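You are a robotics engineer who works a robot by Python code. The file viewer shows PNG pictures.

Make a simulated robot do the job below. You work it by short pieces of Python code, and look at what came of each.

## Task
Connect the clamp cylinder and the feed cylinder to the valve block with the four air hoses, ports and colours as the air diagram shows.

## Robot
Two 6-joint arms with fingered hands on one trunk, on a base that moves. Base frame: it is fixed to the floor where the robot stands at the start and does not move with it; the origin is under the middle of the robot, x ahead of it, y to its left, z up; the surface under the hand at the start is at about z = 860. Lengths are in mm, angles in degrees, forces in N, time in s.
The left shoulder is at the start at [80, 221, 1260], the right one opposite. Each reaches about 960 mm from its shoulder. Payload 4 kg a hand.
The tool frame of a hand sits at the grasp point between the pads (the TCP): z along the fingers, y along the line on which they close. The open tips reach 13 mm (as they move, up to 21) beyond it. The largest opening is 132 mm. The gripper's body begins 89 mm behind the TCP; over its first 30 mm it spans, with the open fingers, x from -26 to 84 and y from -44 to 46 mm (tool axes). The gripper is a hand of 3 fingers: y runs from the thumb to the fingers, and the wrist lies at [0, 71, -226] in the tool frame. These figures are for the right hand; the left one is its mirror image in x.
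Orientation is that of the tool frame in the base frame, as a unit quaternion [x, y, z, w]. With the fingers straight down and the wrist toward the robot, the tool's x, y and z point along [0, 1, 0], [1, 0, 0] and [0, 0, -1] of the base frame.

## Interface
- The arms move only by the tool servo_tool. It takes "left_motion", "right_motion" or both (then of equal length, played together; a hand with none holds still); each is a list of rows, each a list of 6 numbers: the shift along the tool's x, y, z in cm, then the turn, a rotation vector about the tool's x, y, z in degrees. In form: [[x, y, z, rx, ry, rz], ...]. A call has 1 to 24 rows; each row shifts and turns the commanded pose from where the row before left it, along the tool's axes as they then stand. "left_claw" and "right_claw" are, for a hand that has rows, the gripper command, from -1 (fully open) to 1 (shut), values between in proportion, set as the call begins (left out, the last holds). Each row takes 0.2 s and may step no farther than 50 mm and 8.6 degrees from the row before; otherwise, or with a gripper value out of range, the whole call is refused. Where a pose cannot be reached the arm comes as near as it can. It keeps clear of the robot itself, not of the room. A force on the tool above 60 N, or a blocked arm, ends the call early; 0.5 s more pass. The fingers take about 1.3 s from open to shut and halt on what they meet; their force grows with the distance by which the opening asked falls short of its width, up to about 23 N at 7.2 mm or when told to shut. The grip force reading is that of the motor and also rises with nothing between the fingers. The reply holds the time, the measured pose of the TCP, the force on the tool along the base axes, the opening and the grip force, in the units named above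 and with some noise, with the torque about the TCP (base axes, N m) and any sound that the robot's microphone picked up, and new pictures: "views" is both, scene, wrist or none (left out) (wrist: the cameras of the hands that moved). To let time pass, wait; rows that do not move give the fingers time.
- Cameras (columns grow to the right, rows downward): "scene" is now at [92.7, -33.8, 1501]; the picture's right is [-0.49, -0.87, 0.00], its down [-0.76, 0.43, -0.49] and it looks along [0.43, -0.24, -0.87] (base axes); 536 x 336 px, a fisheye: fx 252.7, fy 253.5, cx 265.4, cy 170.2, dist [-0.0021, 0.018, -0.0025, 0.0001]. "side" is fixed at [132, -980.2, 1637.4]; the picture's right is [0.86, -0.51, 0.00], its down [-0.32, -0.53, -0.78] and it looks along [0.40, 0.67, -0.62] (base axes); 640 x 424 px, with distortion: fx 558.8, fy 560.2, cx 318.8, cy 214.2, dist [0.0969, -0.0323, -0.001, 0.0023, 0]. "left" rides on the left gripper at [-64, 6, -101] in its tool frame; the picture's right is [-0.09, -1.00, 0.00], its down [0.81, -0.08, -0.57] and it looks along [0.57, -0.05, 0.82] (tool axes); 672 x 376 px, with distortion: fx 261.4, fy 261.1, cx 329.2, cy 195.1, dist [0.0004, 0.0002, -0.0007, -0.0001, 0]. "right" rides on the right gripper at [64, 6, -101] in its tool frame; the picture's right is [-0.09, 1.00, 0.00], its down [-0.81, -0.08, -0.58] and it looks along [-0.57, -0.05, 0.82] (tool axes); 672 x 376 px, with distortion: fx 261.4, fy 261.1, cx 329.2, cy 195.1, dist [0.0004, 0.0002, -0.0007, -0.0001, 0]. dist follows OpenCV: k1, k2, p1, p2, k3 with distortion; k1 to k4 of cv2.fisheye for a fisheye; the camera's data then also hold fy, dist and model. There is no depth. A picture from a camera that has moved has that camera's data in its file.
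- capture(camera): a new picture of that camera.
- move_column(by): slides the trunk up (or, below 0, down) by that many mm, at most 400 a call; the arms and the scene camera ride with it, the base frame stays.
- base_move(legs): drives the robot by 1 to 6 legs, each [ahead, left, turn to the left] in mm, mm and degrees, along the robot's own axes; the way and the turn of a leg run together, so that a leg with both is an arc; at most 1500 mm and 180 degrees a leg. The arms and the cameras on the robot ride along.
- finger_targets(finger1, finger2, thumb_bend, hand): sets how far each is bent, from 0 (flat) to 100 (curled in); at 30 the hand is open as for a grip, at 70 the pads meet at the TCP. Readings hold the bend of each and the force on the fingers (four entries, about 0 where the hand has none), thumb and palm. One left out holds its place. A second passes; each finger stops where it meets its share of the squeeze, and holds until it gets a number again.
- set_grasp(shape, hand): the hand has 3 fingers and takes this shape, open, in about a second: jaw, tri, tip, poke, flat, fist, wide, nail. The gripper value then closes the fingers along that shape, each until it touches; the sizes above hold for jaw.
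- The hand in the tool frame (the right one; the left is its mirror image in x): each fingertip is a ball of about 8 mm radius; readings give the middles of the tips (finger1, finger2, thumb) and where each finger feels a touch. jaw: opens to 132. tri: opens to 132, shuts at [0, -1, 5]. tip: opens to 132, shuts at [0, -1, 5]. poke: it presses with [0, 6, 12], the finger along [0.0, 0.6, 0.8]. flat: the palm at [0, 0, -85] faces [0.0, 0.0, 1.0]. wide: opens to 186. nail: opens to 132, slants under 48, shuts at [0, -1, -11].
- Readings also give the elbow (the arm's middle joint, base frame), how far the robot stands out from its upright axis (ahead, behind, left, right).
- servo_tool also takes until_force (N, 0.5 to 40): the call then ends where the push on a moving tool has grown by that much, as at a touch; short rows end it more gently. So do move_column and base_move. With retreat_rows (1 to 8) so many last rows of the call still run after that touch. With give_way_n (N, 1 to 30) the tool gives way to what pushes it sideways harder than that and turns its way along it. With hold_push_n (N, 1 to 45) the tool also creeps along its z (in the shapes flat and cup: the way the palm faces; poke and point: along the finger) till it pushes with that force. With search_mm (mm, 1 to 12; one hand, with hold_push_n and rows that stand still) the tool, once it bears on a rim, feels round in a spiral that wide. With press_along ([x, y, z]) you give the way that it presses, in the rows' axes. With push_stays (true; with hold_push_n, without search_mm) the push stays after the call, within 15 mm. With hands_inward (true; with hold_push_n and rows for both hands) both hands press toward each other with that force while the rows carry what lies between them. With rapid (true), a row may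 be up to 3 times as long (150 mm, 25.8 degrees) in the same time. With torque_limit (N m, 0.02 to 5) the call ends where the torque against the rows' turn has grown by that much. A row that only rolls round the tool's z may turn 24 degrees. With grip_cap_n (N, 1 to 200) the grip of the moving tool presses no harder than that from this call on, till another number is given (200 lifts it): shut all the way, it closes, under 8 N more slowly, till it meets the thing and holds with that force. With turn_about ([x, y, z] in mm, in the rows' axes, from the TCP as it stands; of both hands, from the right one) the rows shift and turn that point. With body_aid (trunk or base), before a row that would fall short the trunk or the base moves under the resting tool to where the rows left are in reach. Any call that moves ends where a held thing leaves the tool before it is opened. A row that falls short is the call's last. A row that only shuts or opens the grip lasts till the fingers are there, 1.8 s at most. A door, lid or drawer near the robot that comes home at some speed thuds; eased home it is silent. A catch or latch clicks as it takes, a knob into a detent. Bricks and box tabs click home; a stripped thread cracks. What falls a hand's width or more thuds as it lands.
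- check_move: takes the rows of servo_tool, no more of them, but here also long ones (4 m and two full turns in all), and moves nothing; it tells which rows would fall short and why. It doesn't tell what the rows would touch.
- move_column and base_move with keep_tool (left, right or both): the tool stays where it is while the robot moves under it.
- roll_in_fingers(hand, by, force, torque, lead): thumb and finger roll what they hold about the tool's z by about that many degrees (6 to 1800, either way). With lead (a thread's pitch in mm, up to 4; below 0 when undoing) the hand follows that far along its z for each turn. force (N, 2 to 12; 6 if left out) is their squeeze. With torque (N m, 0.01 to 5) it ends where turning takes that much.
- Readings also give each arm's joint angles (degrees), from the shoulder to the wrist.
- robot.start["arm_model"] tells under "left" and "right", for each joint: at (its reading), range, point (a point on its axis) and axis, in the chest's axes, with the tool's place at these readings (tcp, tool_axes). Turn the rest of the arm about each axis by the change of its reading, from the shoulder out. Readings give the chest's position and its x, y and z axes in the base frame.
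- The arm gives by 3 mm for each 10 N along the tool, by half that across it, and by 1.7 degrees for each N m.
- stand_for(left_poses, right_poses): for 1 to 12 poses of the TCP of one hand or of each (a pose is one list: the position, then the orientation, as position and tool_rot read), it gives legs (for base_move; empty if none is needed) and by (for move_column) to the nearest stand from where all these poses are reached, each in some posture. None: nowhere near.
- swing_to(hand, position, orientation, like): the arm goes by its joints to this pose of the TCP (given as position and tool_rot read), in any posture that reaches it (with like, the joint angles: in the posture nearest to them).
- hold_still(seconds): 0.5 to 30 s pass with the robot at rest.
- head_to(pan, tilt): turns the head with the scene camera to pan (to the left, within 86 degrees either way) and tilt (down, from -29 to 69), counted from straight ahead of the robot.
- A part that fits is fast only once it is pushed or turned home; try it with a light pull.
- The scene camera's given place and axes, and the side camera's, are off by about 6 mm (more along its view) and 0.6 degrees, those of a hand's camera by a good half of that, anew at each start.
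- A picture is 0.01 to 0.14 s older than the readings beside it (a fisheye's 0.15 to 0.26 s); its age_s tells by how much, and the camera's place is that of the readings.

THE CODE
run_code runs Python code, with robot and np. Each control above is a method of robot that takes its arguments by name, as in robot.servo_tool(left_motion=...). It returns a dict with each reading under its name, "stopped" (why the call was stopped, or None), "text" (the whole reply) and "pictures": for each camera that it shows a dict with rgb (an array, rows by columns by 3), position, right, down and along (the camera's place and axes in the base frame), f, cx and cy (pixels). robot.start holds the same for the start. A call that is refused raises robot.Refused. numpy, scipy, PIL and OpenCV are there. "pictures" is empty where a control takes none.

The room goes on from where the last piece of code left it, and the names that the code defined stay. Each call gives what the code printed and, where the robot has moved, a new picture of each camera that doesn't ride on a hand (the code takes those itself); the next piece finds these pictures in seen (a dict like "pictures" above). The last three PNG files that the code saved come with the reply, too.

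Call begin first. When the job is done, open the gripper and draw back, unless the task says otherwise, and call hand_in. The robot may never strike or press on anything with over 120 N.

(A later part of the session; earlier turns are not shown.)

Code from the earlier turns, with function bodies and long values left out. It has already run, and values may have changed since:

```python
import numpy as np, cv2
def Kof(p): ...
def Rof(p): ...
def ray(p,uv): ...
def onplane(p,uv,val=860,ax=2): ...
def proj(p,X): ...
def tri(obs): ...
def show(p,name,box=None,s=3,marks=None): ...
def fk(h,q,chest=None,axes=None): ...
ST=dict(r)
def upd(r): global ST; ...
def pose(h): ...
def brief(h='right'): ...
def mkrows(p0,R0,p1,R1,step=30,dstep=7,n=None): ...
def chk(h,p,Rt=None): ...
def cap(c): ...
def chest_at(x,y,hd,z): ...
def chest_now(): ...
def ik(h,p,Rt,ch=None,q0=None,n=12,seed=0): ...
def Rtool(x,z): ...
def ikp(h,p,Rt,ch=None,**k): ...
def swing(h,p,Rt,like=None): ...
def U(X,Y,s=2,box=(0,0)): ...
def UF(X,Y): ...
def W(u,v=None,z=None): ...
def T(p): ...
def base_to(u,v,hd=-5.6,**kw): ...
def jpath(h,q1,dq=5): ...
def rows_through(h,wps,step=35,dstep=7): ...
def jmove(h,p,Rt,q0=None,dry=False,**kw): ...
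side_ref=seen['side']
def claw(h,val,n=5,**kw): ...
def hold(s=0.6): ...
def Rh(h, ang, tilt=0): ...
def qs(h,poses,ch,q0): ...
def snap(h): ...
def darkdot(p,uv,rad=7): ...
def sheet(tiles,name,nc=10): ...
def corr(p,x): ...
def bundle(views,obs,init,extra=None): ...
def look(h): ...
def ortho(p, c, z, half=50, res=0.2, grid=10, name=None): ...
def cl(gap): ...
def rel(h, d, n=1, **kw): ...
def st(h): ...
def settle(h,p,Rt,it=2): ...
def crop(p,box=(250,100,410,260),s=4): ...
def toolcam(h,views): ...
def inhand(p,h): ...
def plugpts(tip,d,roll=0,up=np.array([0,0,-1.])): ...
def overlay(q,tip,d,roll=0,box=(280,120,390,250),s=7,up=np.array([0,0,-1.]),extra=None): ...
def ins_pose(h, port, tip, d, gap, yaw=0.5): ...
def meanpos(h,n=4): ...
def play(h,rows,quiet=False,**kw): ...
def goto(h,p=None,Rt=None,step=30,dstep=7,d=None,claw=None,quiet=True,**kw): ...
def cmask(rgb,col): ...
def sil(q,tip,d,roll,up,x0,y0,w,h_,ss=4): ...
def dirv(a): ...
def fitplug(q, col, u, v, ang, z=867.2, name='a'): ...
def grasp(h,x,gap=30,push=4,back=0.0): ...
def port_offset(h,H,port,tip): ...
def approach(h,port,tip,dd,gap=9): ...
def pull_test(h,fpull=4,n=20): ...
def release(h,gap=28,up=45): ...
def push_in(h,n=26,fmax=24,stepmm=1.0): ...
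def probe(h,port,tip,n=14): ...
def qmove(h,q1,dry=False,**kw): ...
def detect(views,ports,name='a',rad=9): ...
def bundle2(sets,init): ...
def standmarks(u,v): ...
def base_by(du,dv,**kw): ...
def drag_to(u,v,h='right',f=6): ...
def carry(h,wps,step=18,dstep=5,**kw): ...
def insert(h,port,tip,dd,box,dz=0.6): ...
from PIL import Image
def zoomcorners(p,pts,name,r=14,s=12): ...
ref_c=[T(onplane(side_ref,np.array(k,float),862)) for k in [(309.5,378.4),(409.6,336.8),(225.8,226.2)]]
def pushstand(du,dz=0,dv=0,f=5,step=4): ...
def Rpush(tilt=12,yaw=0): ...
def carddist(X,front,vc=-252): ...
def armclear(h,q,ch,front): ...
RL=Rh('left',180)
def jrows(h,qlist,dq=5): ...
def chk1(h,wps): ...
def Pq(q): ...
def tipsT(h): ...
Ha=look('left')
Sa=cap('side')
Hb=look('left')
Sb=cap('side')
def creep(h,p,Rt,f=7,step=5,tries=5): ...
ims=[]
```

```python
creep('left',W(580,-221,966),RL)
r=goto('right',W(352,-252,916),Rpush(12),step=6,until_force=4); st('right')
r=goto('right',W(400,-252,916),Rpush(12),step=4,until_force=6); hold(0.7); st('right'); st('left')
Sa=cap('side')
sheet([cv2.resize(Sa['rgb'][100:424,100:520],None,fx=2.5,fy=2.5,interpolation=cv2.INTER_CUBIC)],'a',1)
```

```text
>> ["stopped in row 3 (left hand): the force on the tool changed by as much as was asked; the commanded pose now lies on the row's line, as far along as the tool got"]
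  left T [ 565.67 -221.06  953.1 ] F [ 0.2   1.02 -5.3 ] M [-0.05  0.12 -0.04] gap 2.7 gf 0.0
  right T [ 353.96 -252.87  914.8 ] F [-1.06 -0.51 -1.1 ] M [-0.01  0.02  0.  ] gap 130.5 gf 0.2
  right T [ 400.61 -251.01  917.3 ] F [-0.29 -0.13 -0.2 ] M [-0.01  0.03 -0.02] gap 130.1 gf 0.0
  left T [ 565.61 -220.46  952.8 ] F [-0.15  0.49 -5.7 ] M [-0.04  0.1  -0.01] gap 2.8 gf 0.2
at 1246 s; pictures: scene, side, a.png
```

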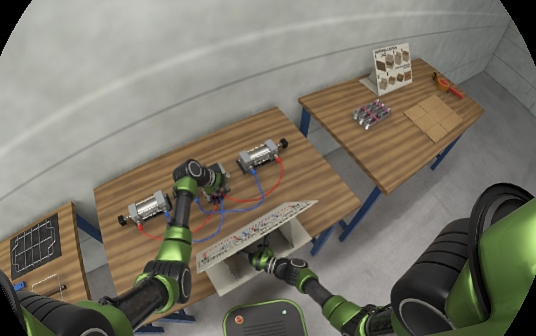

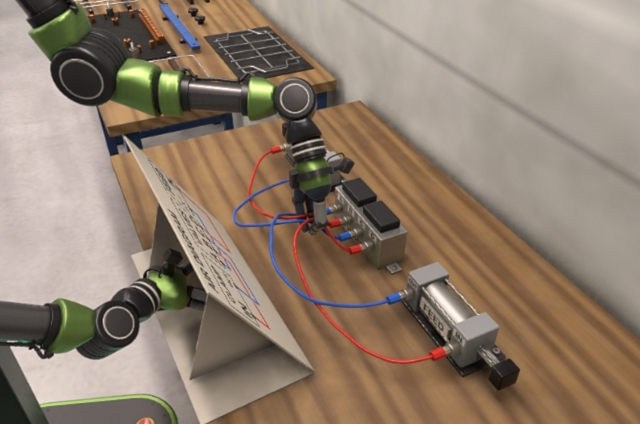

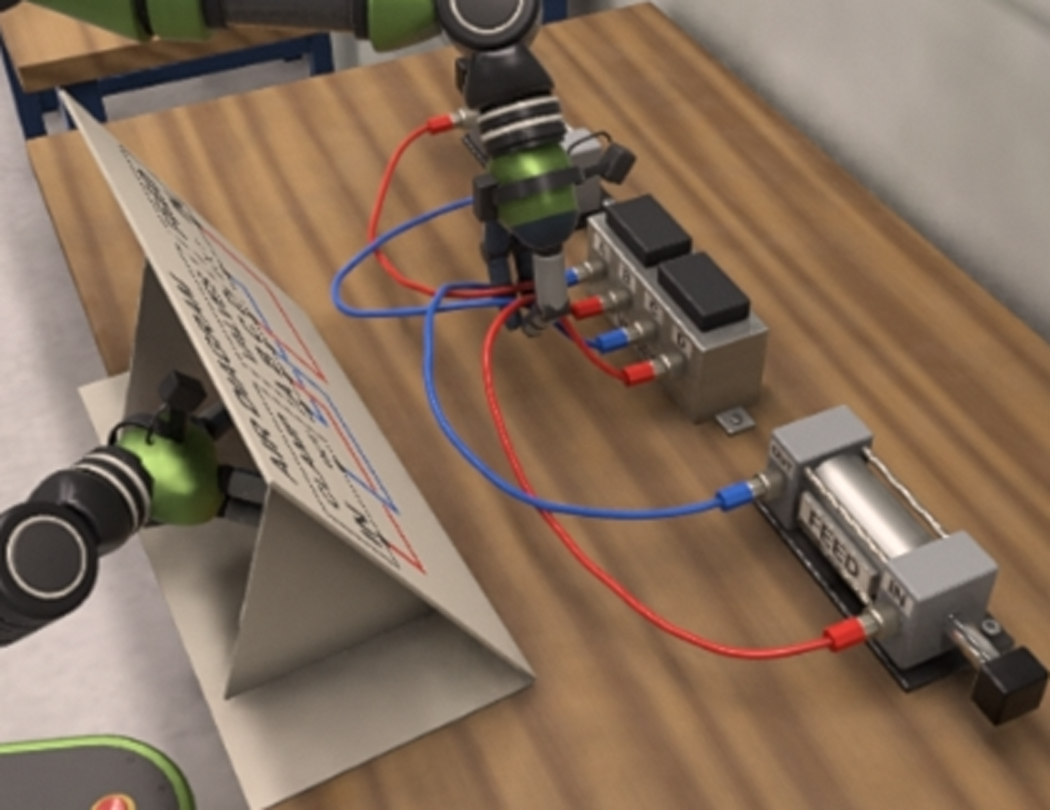

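```python
out=[]
for u in (440,470):
    r=goto('right',W(u,-251,916),Rpush(12,-1.5),step=4,until_force=6); hold(0.7); st('right'); st('left')
    out.append((look('left'),cap('side')))
sheet([cv2.resize(H['rgb'][:,60:620],(760,510)) for H,_ in out]+[cv2.resize(S_['rgb'][130:398,120:520],(760,510),interpolation=cv2.INTER_CUBIC) for _,S_ in out],'a',2)
```

```text
right T [ 438.21 -250.23  916.1 ] F [-0.7  -0.07 -0.3 ] M [ 0.01 -0.03  0.08] gap 131.0 gf 0.0
  left T [ 565.7  -220.35  952.8 ] F [-0.34  0.37 -5.4 ] M [-0.05  0.09 -0.03] gap 2.7 gf 0.1
  right T [ 469.45 -252.19  915.1 ] F [-0.56  0.55 -0.7 ] M [-0.05  0.02  0.08] gap 131.4 gf 0.0
  left T [ 565.71 -220.45  952.9 ] F [ 0.54  0.66 -4.7 ] M [-0.06  0.09 -0.04] gap 2.8 gf 0.0
at 1254 s; pictures: scene, side, a.png
```

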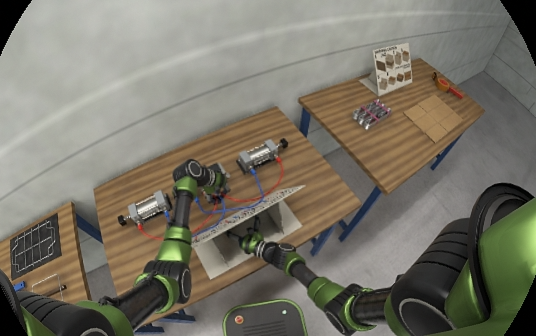

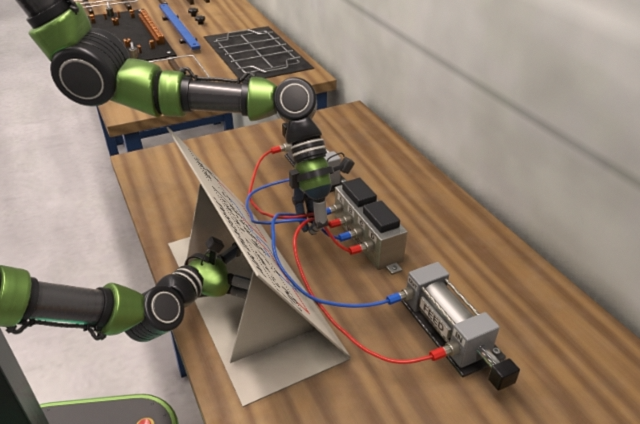

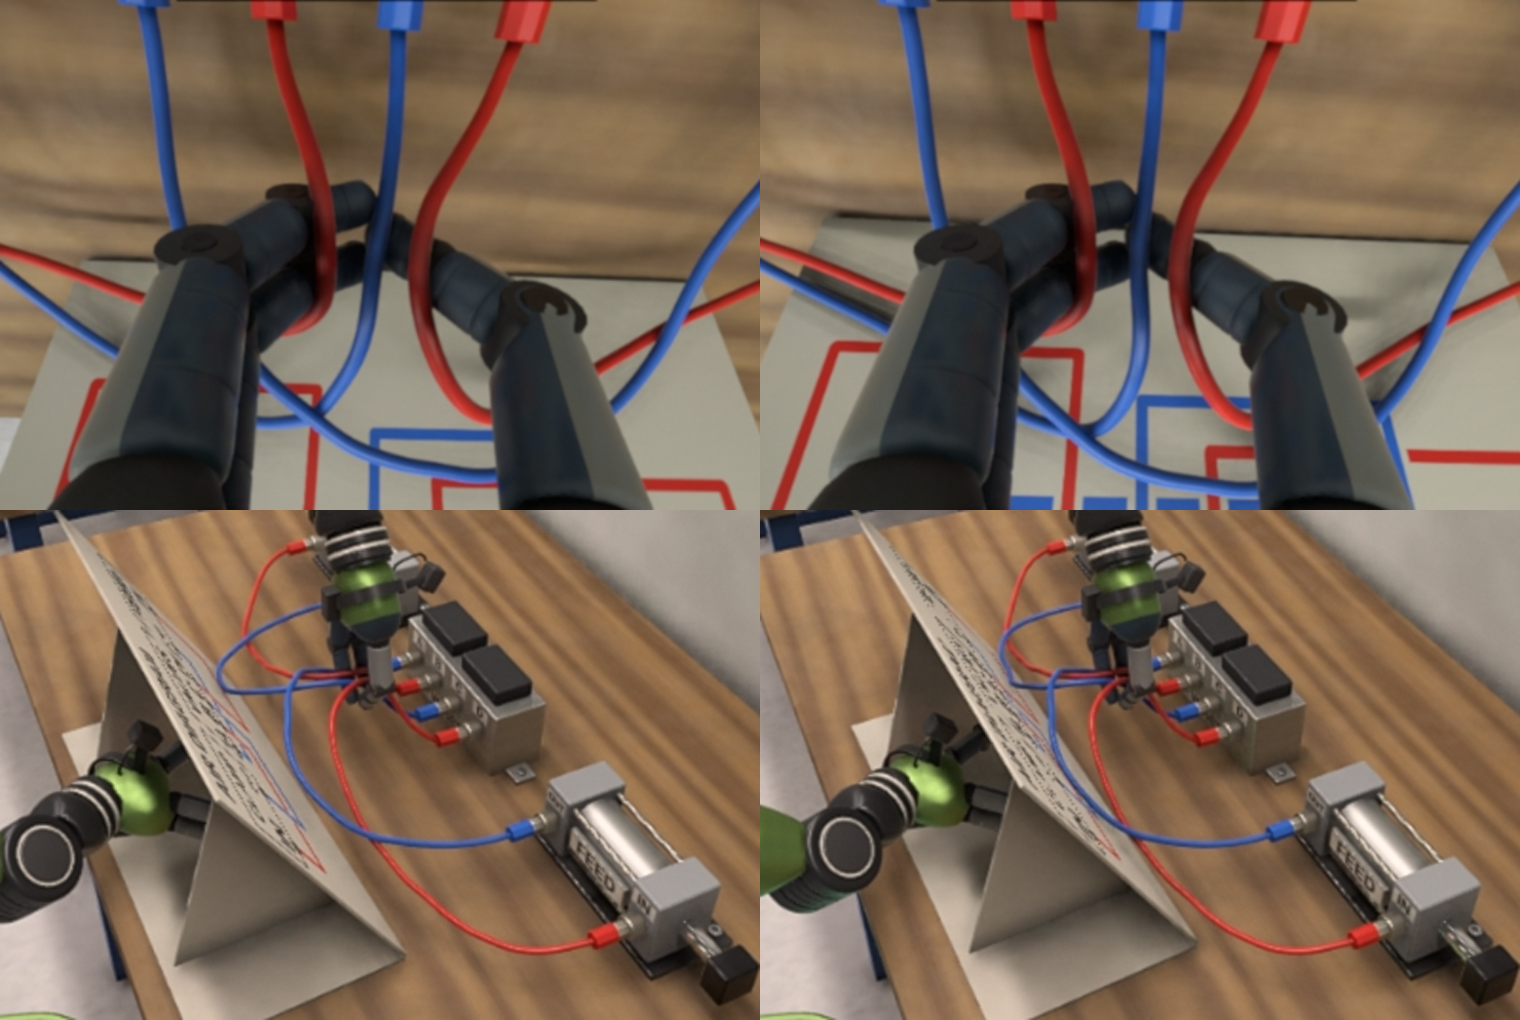

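```python
out=[]
for u in (482,494):
    r=goto('right',W(u,-251,916),Rpush(12,-1.5),step=3,until_force=6); hold(0.7); st('right'); st('left')
    out.append((look('left'),cap('side')))
def four(out): sheet([cv2.resize(H['rgb'][:,:],(760,425)) for H,_ in out]+[cv2.resize(S_['rgb'][130:398,160:480],(760,636),interpolation=cv2.INTER_CUBIC) for _,S_ in out],'a',2)
Image.fromarray(np.vstack([np.hstack([cv2.resize(H['rgb'][:,:],(760,425)) for H,_ in out]),np.hstack([cv2.resize(S_['rgb'][130:398,160:480],(760,636),interpolation=cv2.INTER_CUBIC) for _,S_ in out])])).save('a.png')
```

```text
right T [ 483.85 -249.47  915.8 ] F [-0.13  0.29 -0.9 ] M [-0.04  0.01  0.04] gap 130.1 gf 0.0
  left T [ 565.81 -220.44  953.  ] F [ 0.49  0.15 -4.7 ] M [-0.03  0.1   0.01] gap 2.8 gf 0.0
  right T [ 492.7  -252.63  917.  ] F [-2.19  0.79 -2.4 ] M [-0.12  0.02  0.18] gap 131.0 gf 0.1
  left T [ 565.71 -220.45  953.  ] F [-0.1  -0.01 -4.1 ] M [-0.02  0.11  0.  ] gap 3.0 gf 0.1
at 1259 s; pictures: scene, side, a.png
```

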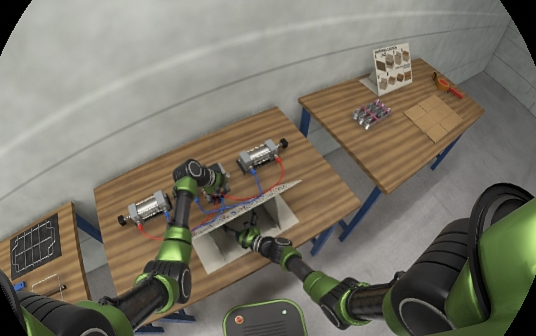

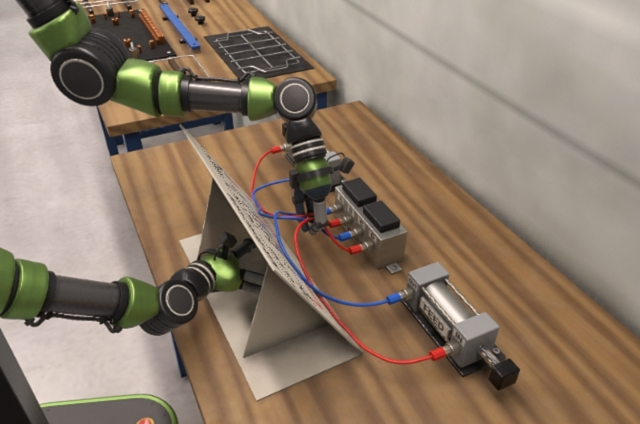

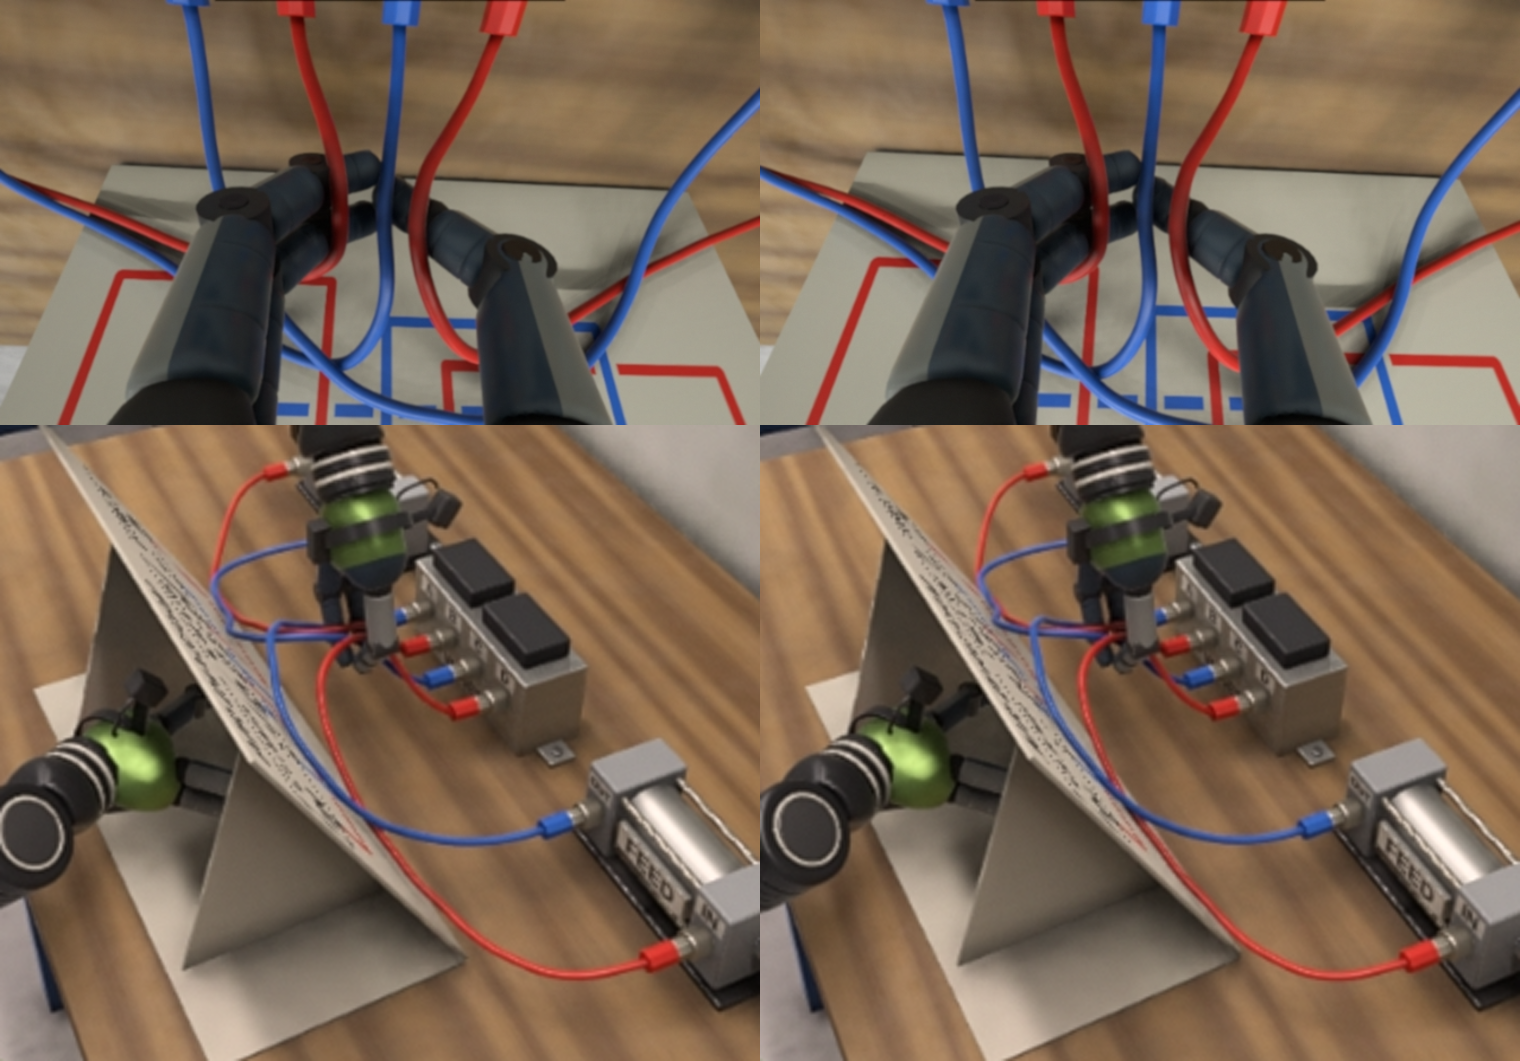

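```python
def two(out): Image.fromarray(np.vstack([np.hstack([cv2.resize(H['rgb'][:,:],(760,425)) for H,_ in out]),np.hstack([cv2.resize(S_['rgb'][130:398,160:480],(760,636),interpolation=cv2.INTER_CUBIC) for _,S_ in out])])).save('a.png')
out=[]
creep('left',W(565,-221,938),RL); st('right')
claw('left',cl(40),5); st('left'); out.append((look('left'),cap('side')))
claw('left',cl(100),6); st('left'); st('right'); out.append((look('left'),cap('side')))
two(out)
```

```text
left T [ 564.45 -221.88  940.6 ] F [-3.99 -0.29  0.5 ] M [-0.02 -0.05  0.01] gap 1.1 gf 0.0
  right T [ 492.45 -252.05  917.2 ] F [-0.93  0.31 -1.2 ] M [-0.1   0.02  0.08] gap 130.2 gf 0.0
  left T [ 566.62 -220.46  939.8 ] F [ 0.18  0.22 -0.2 ] M [-0.02 -0.03 -0.02] gap 39.9 gf 0.1
  left T [ 566.42 -220.48  939.8 ] F [0.07 0.31 0.  ] M [ 0.02 -0.01  0.01] gap 100.9 gf 0.0
  right T [ 492.92 -251.8   916.2 ] F [-0.84 -0.68 -0.3 ] M [-0.04  0.03  0.1 ] gap 131.4 gf 0.0
at 1266 s; pictures: scene, side, a.png
```

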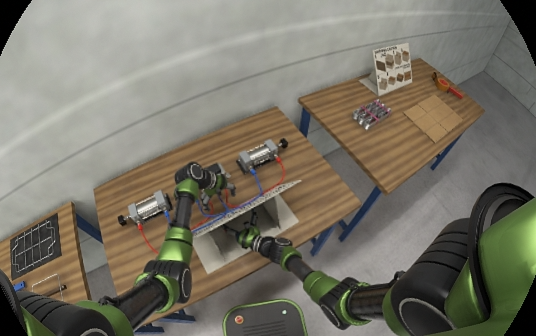

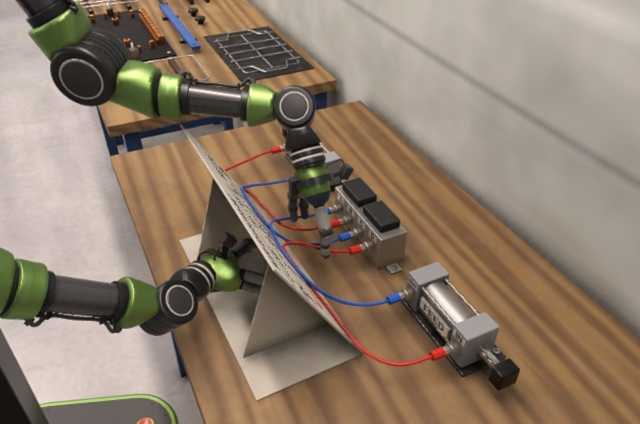

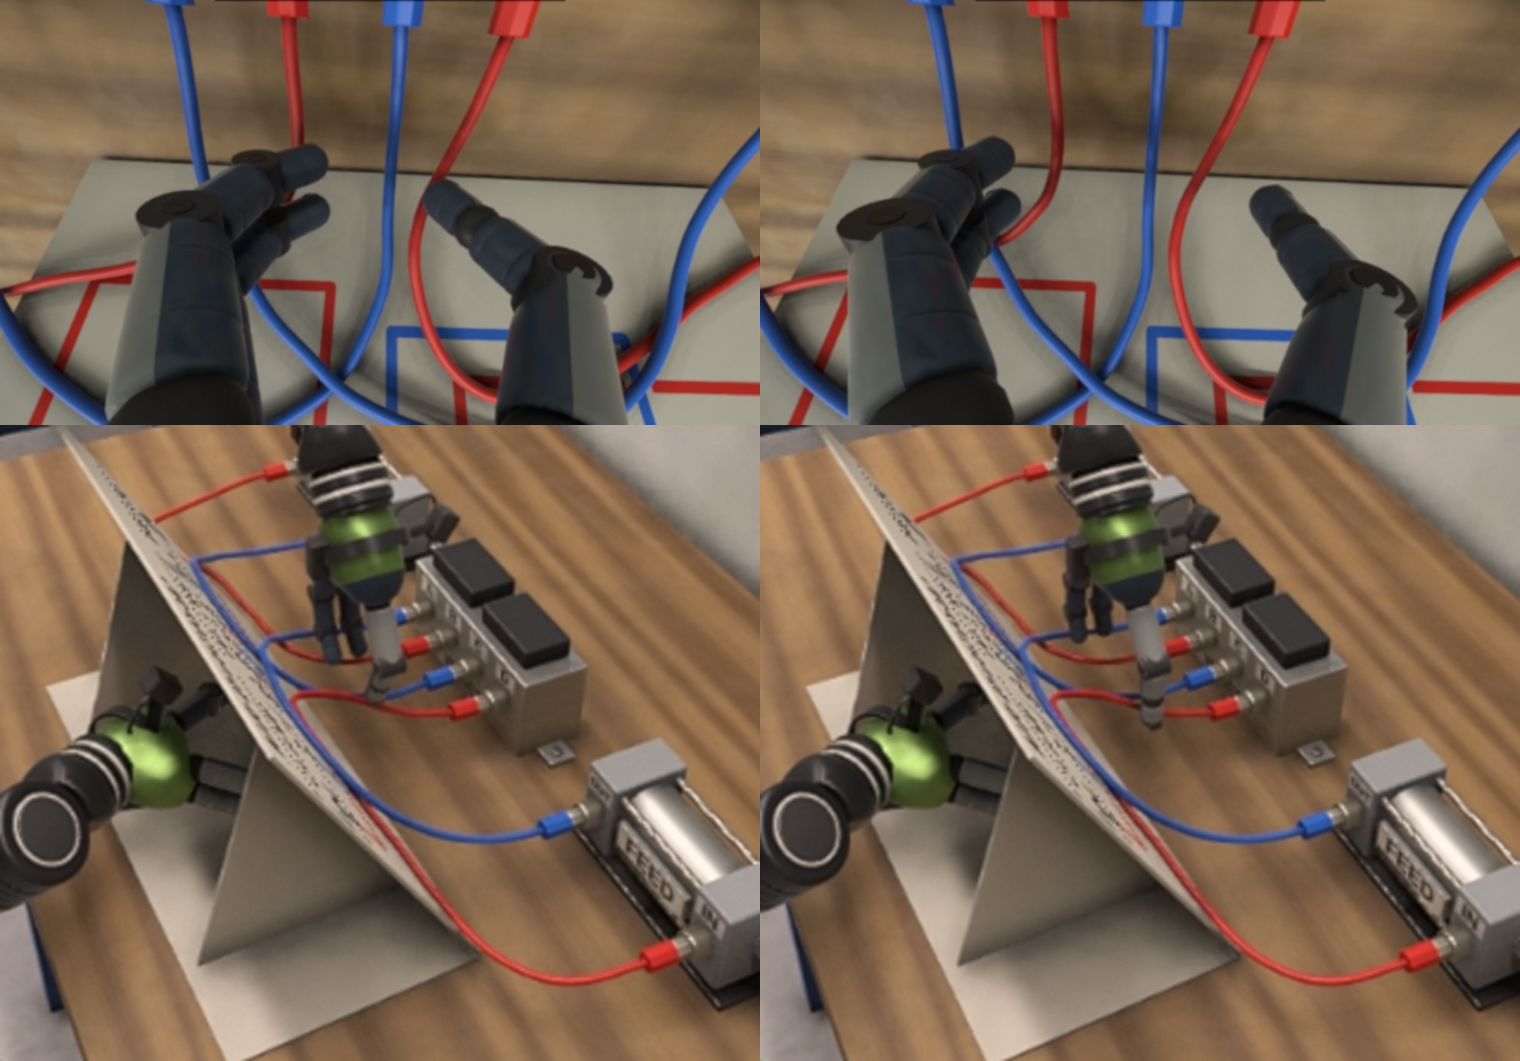

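```python
r=goto('left',W(578,-221,1000),RL,step=8,until_force=3); st('left')
print(qs('left',[(W(640,-222,1070),RL)],chest_now(),np.array(ST['left_joint angles'])))
r=goto('left',W(640,-222,1070),RL,step=15); hold(0.5); st('left'); print(ST['left_joint angles'])
H=look('left'); show(H,'a',s=2)
def sideavg(n=4):
    ims=[cap('side') for _ in range(n)]; A=dict(ims[0]); A['rgb']=np.mean([i['rgb'] for i in ims],0).round().astype(np.uint8); return A
SD=sideavg()
sheet(zoomcorners(SD,[(257,400),(361,355),(180,241)],'b'),'b',3)
```

```text
left T [ 579.03 -219.95 1000.  ] F [-0.61  0.04  0.3 ] M [ 0.01  0.   -0.02] gap 100.9 gf 0.1
['72/-83/116']
  left T [ 639.28 -222.68 1069.5 ] F [-0.48 -0.25 -0.6 ] M [ 0.01 -0.01 -0.01] gap 100.9 gf 0.0
[-5.1, 28.3, 0.0, 73.4, 36.0, -83.6, 116.2]
at 1273 s; pictures: scene, side, a.png, b.png
```

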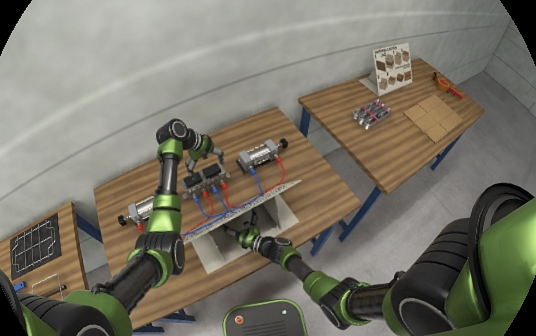

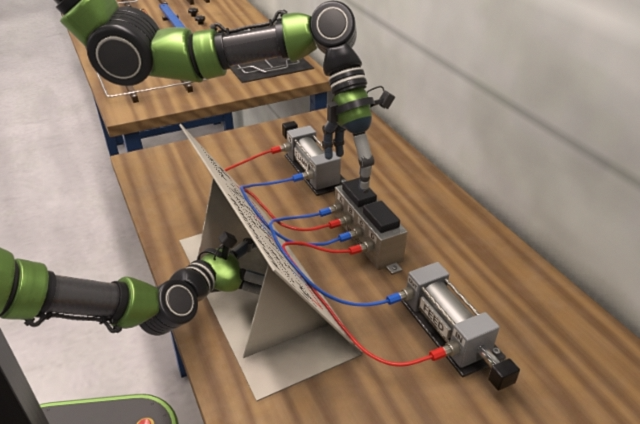

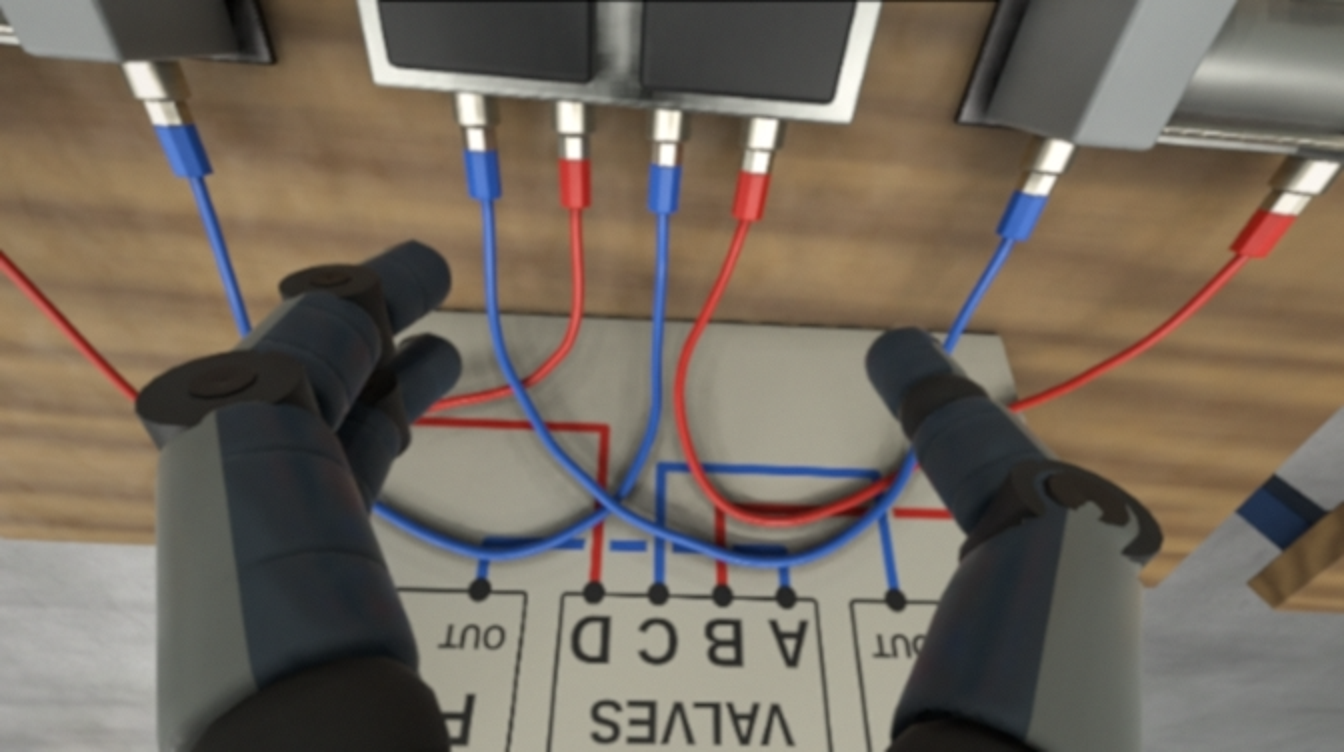

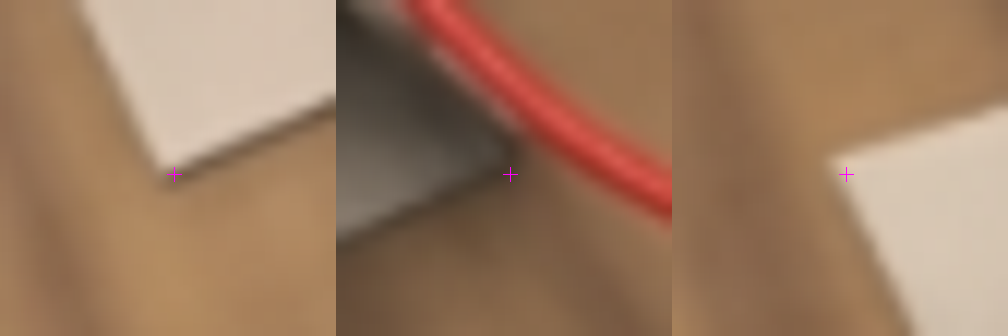

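```python
def standoff(P,bR,bL):
    a=T(onplane(P,np.array(bR,float),862)); b=T(onplane(P,np.array(bL,float),862))
    def ctr(a,b):
        d=(b-a)[:2]; d/=np.linalg.norm(d); n=np.array([d[1],-d[0]]); return (a+b)[:2]/2,n,np.degrees(np.arctan2(n[1],n[0]))
    c0,n0,y0=ctr(ref_c[0],ref_c[2]); c,n,y=ctr(a,b)
    print('corners',a[:2].round(1),b[:2].round(1),'width',np.linalg.norm(a-b).round(1),'yaw',round(y-y0,1),'shift of base centre',((c+95*n)-(c0+95*n0)).round(1),'dist',np.linalg.norm((c+95*n)-(c0+95*n0)).round(1))
standoff(SD,(256.4,400.1),(178.4,239.7))
print(ST['right_joint angles'])
out=[]
for u in (505,517):
    r=goto('right',W(u,-252,916),Rpush(12,-2),step=3,until_force=8); hold(0.7); st('right')
    out.append((look('left'),cap('side')))
two(out)
```

```text
corners [ 355.5 -460.1] [338.7 -32.8] width 427.6 yaw 1.6 shift of base centre [-97.3   2.4] dist 97.3
[-23.3, -0.8, 0.0, 54.1, 121.5, -42.5, -38.3]
  right T [ 504.22 -251.2   918.  ] F [-2.28 -0.32 -0.9 ] M [-0.04 -0.01 -0.01] gap 131.5 gf 0.1
  right T [ 516.91 -251.56  914.5 ] F [-3.62  0.05 -1.  ] M [-0.02  0.01 -0.03] gap 131.5 gf 0.1
at 1278 s; pictures: scene, side, a.png
```

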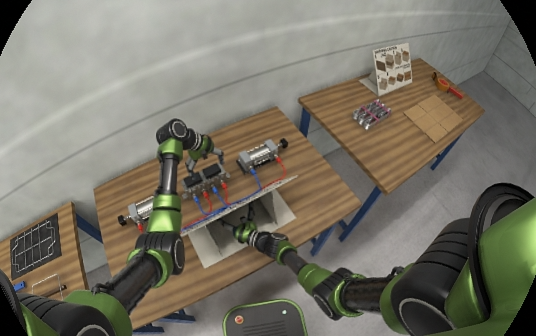

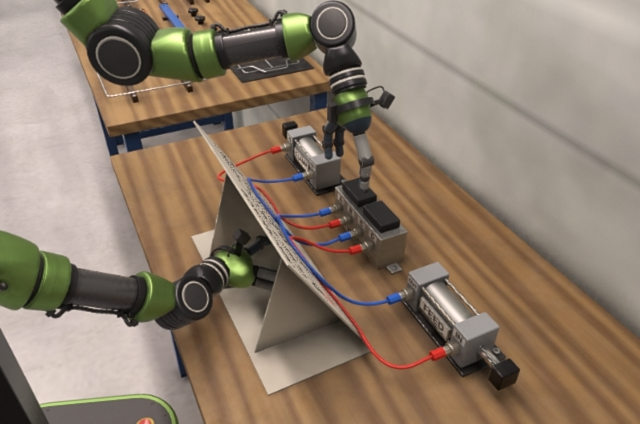

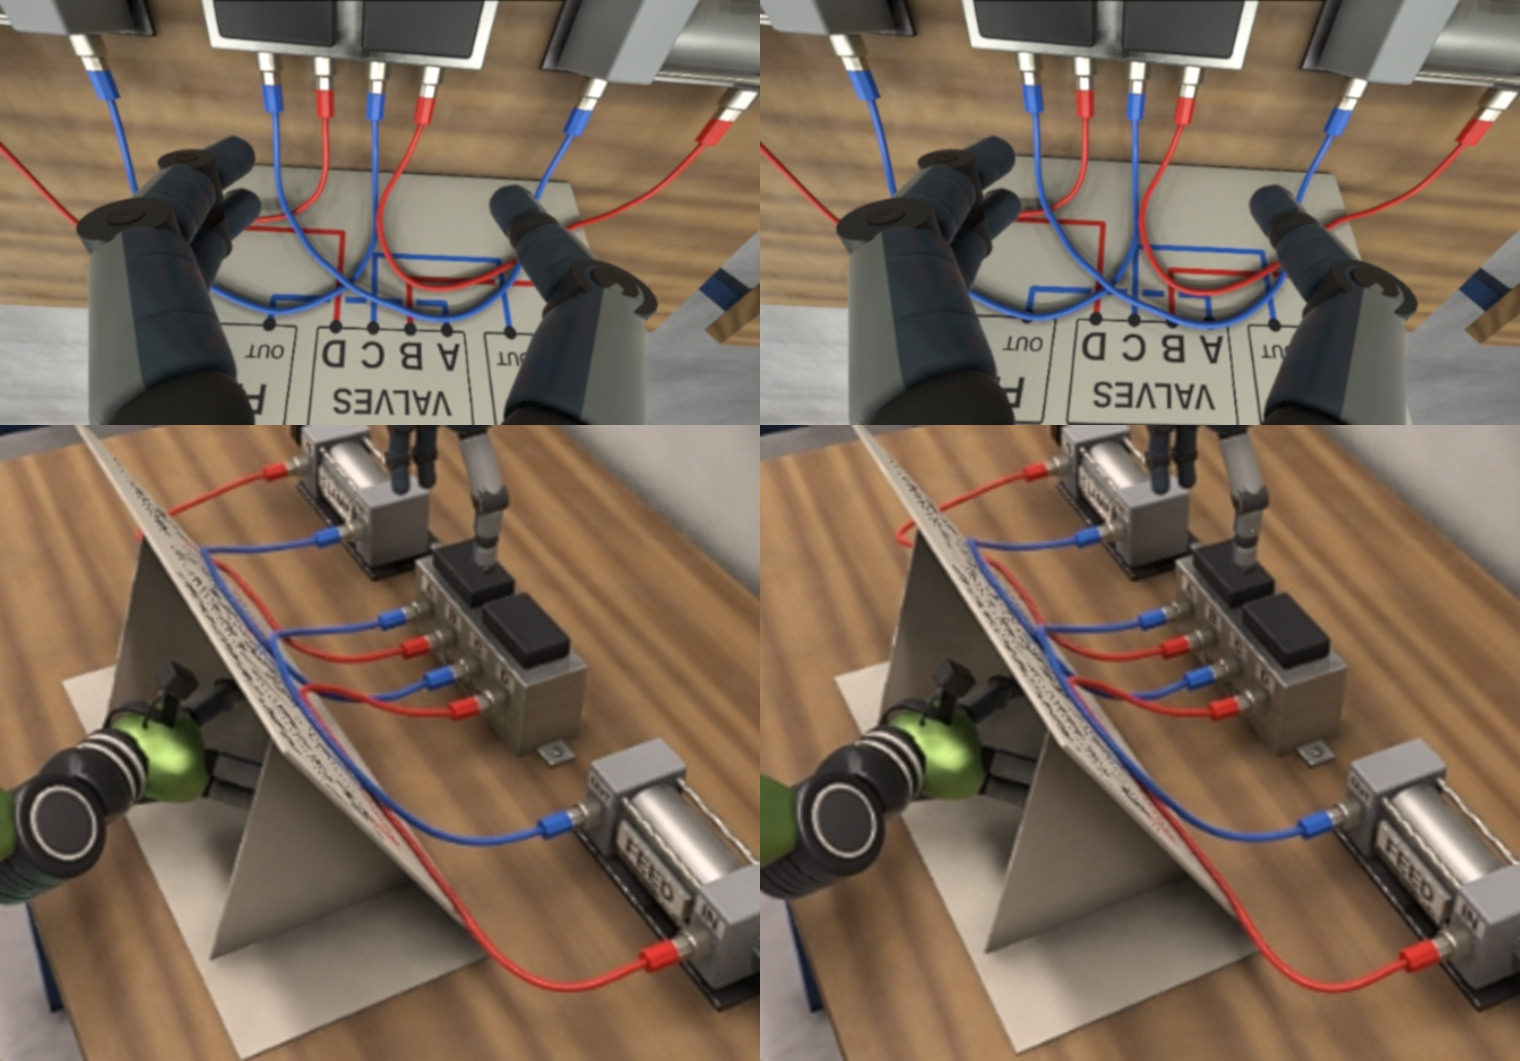

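```python
out=[]
for u in (532,546):
    r=goto('right',W(u,-252,916),Rpush(12,-2),step=3,until_force=8); hold(0.7); st('right')
    out.append((look('left'),cap('side')))
two(out)
```

```text
right T [ 532.02 -253.9   914.4 ] F [-1.66  0.54 -0.9 ] M [ 0.03 -0.02  0.02] gap 131.0 gf 0.1
  right T [ 545.72 -251.25  918.9 ] F [-3.5   0.86 -2.3 ] M [ 0.04 -0.03  0.04] gap 131.0 gf 0.0
at 1284 s; pictures: scene, side, a.png
```

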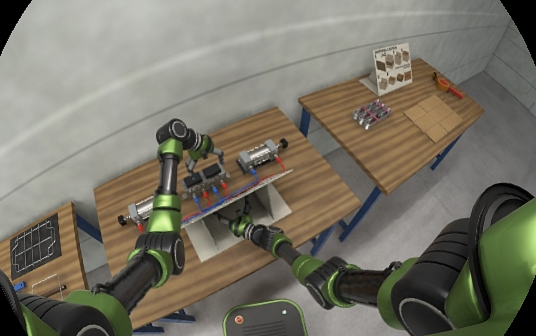

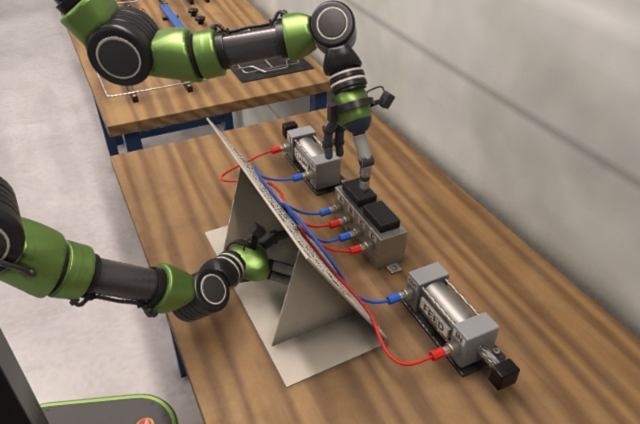

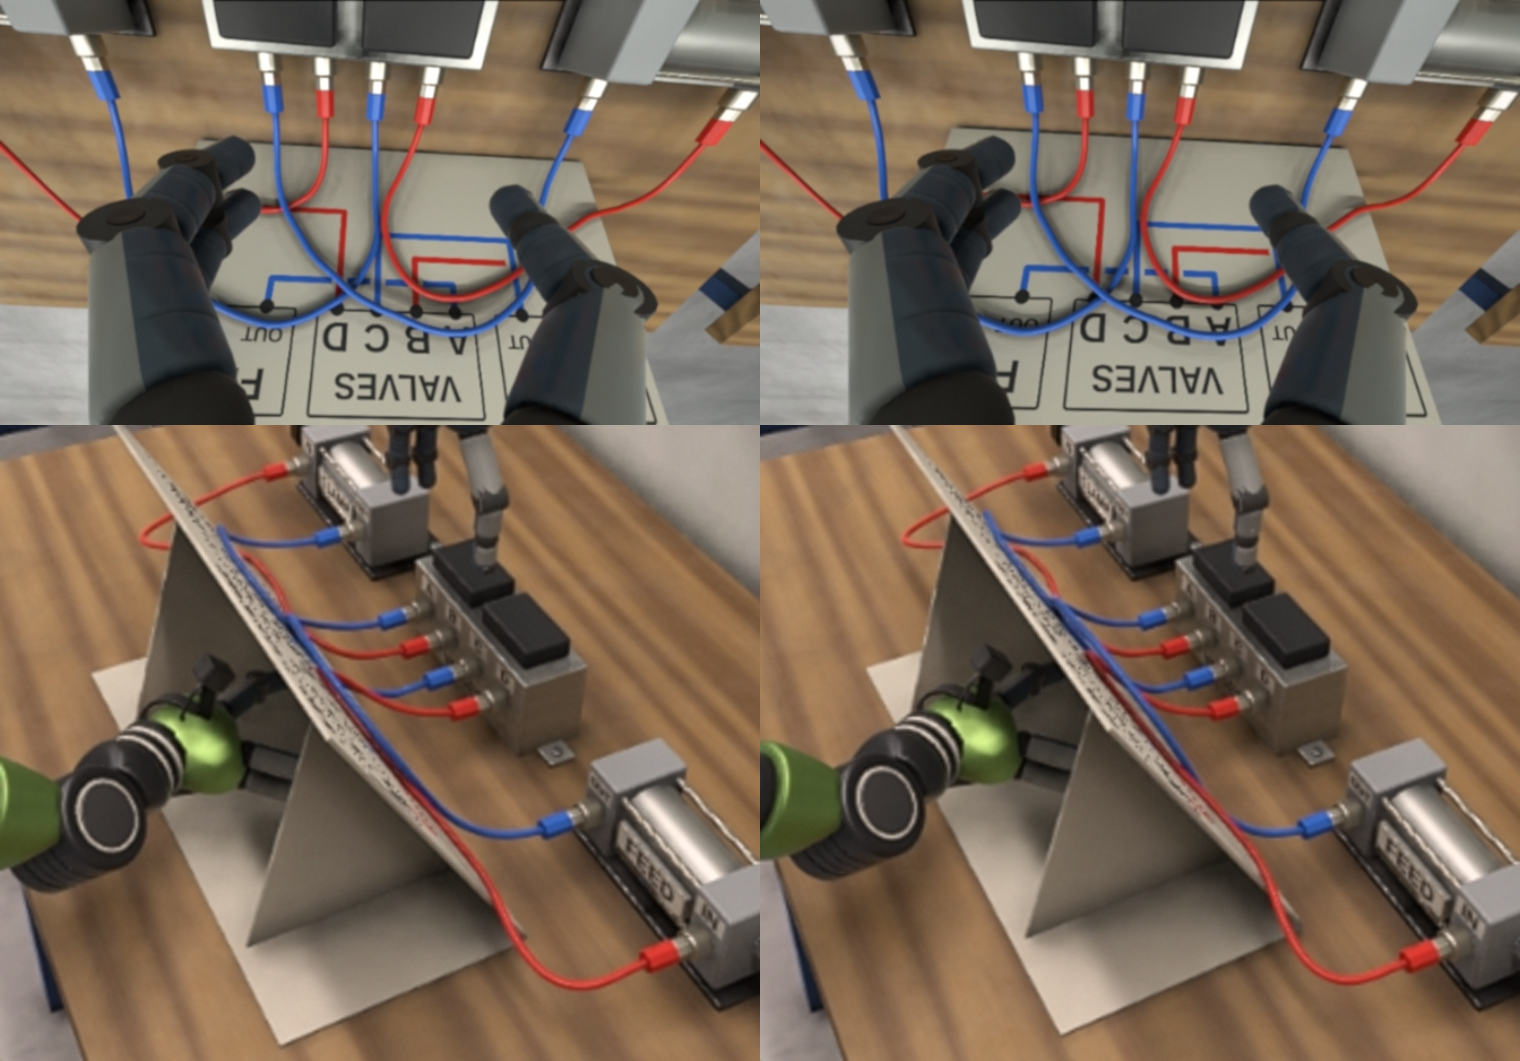

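```python
r=goto('right',W(558,-252,916),Rpush(12,-2),step=3,until_force=8); hold(1); st('right')
S1=sideavg(3); H1=look('left')
for k in range(4):
    goto('right',d=W(-5,0,0),step=2.5); hold(0.7); st('right')
hold(3); S2=sideavg(3); H2=look('left')
two([(H1,S1),(H2,S2)])
def findcorner(P,g):
    gray=cv2.cvtColor(P['rgb'],cv2.COLOR_RGB2BGR)[:,:,0].astype(np.float32)
    c=cv2.cornerSubPix(gray,np.array([[g]],np.float32),(6,6),(-1,-1),(cv2.TERM_CRITERIA_EPS|cv2.TERM_CRITERIA_COUNT,40,0.01)); return c[0,0]
print('ref',findcorner(side_ref,(309.5,378.4)),findcorner(side_ref,(225.8,226.2)))
gR=proj(S1,W(420,-460,862)); gL=proj(S1,W(403,-33,862)); print(gR,gL)
ims=[]
for S_ in (S1,S2):
    cR,cL=findcorner(S_,tuple(np.ravel(gR))),findcorner(S_,tuple(np.ravel(gL))); print(cR,cL); standoff(S_,cR,cL); ims+=zoomcorners(S_,[tuple(cR),tuple(cL)],'b')
sheet(ims,'b',4)
```

```text
right T [ 558.04 -251.85  914.8 ] F [-2.95  0.41  0.2 ] M [-0.04 -0.02  0.16] gap 131.4 gf 0.2
  right T [ 554.62 -251.78  915.6 ] F [-0.56 -0.46 -0.7 ] M [ 0.   -0.01  0.  ] gap 131.0 gf 0.2
  right T [ 548.72 -252.06  915.8 ] F [0.43 0.75 0.  ] M [-0.01 -0.02 -0.01] gap 131.3 gf 0.2
  right T [ 545.21 -253.21  914.4 ] F [0.96 0.5  0.4 ] M [ 0.01 -0.01  0.  ] gap 131.3 gf 0.1
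  right T [ 539.72 -252.54  914.7 ] F [ 0.55 -0.45 -0.4 ] M [-0.01 -0.    0.  ] gap 131.3 gf 0.0
ref [309.6  378.49] [225.76 226.76]
[294.36 384.61] [208.35 231.31]
[292.07 383.73] [209.2 230.5]
corners [ 417.3 -457. ] [405.4 -31.3] width 425.9 yaw 1.0 shift of base centre [-33.    3.7] dist 33.2
[292.59 383.02] [205.08 231.4 ]
corners [ 418.6 -456.1] [396.6 -30.4] width 426.3 yaw 2.3 shift of base centre [-36.8   6.8] dist 37.5
at 1297 s; pictures: scene, side, a.png, b.png
```

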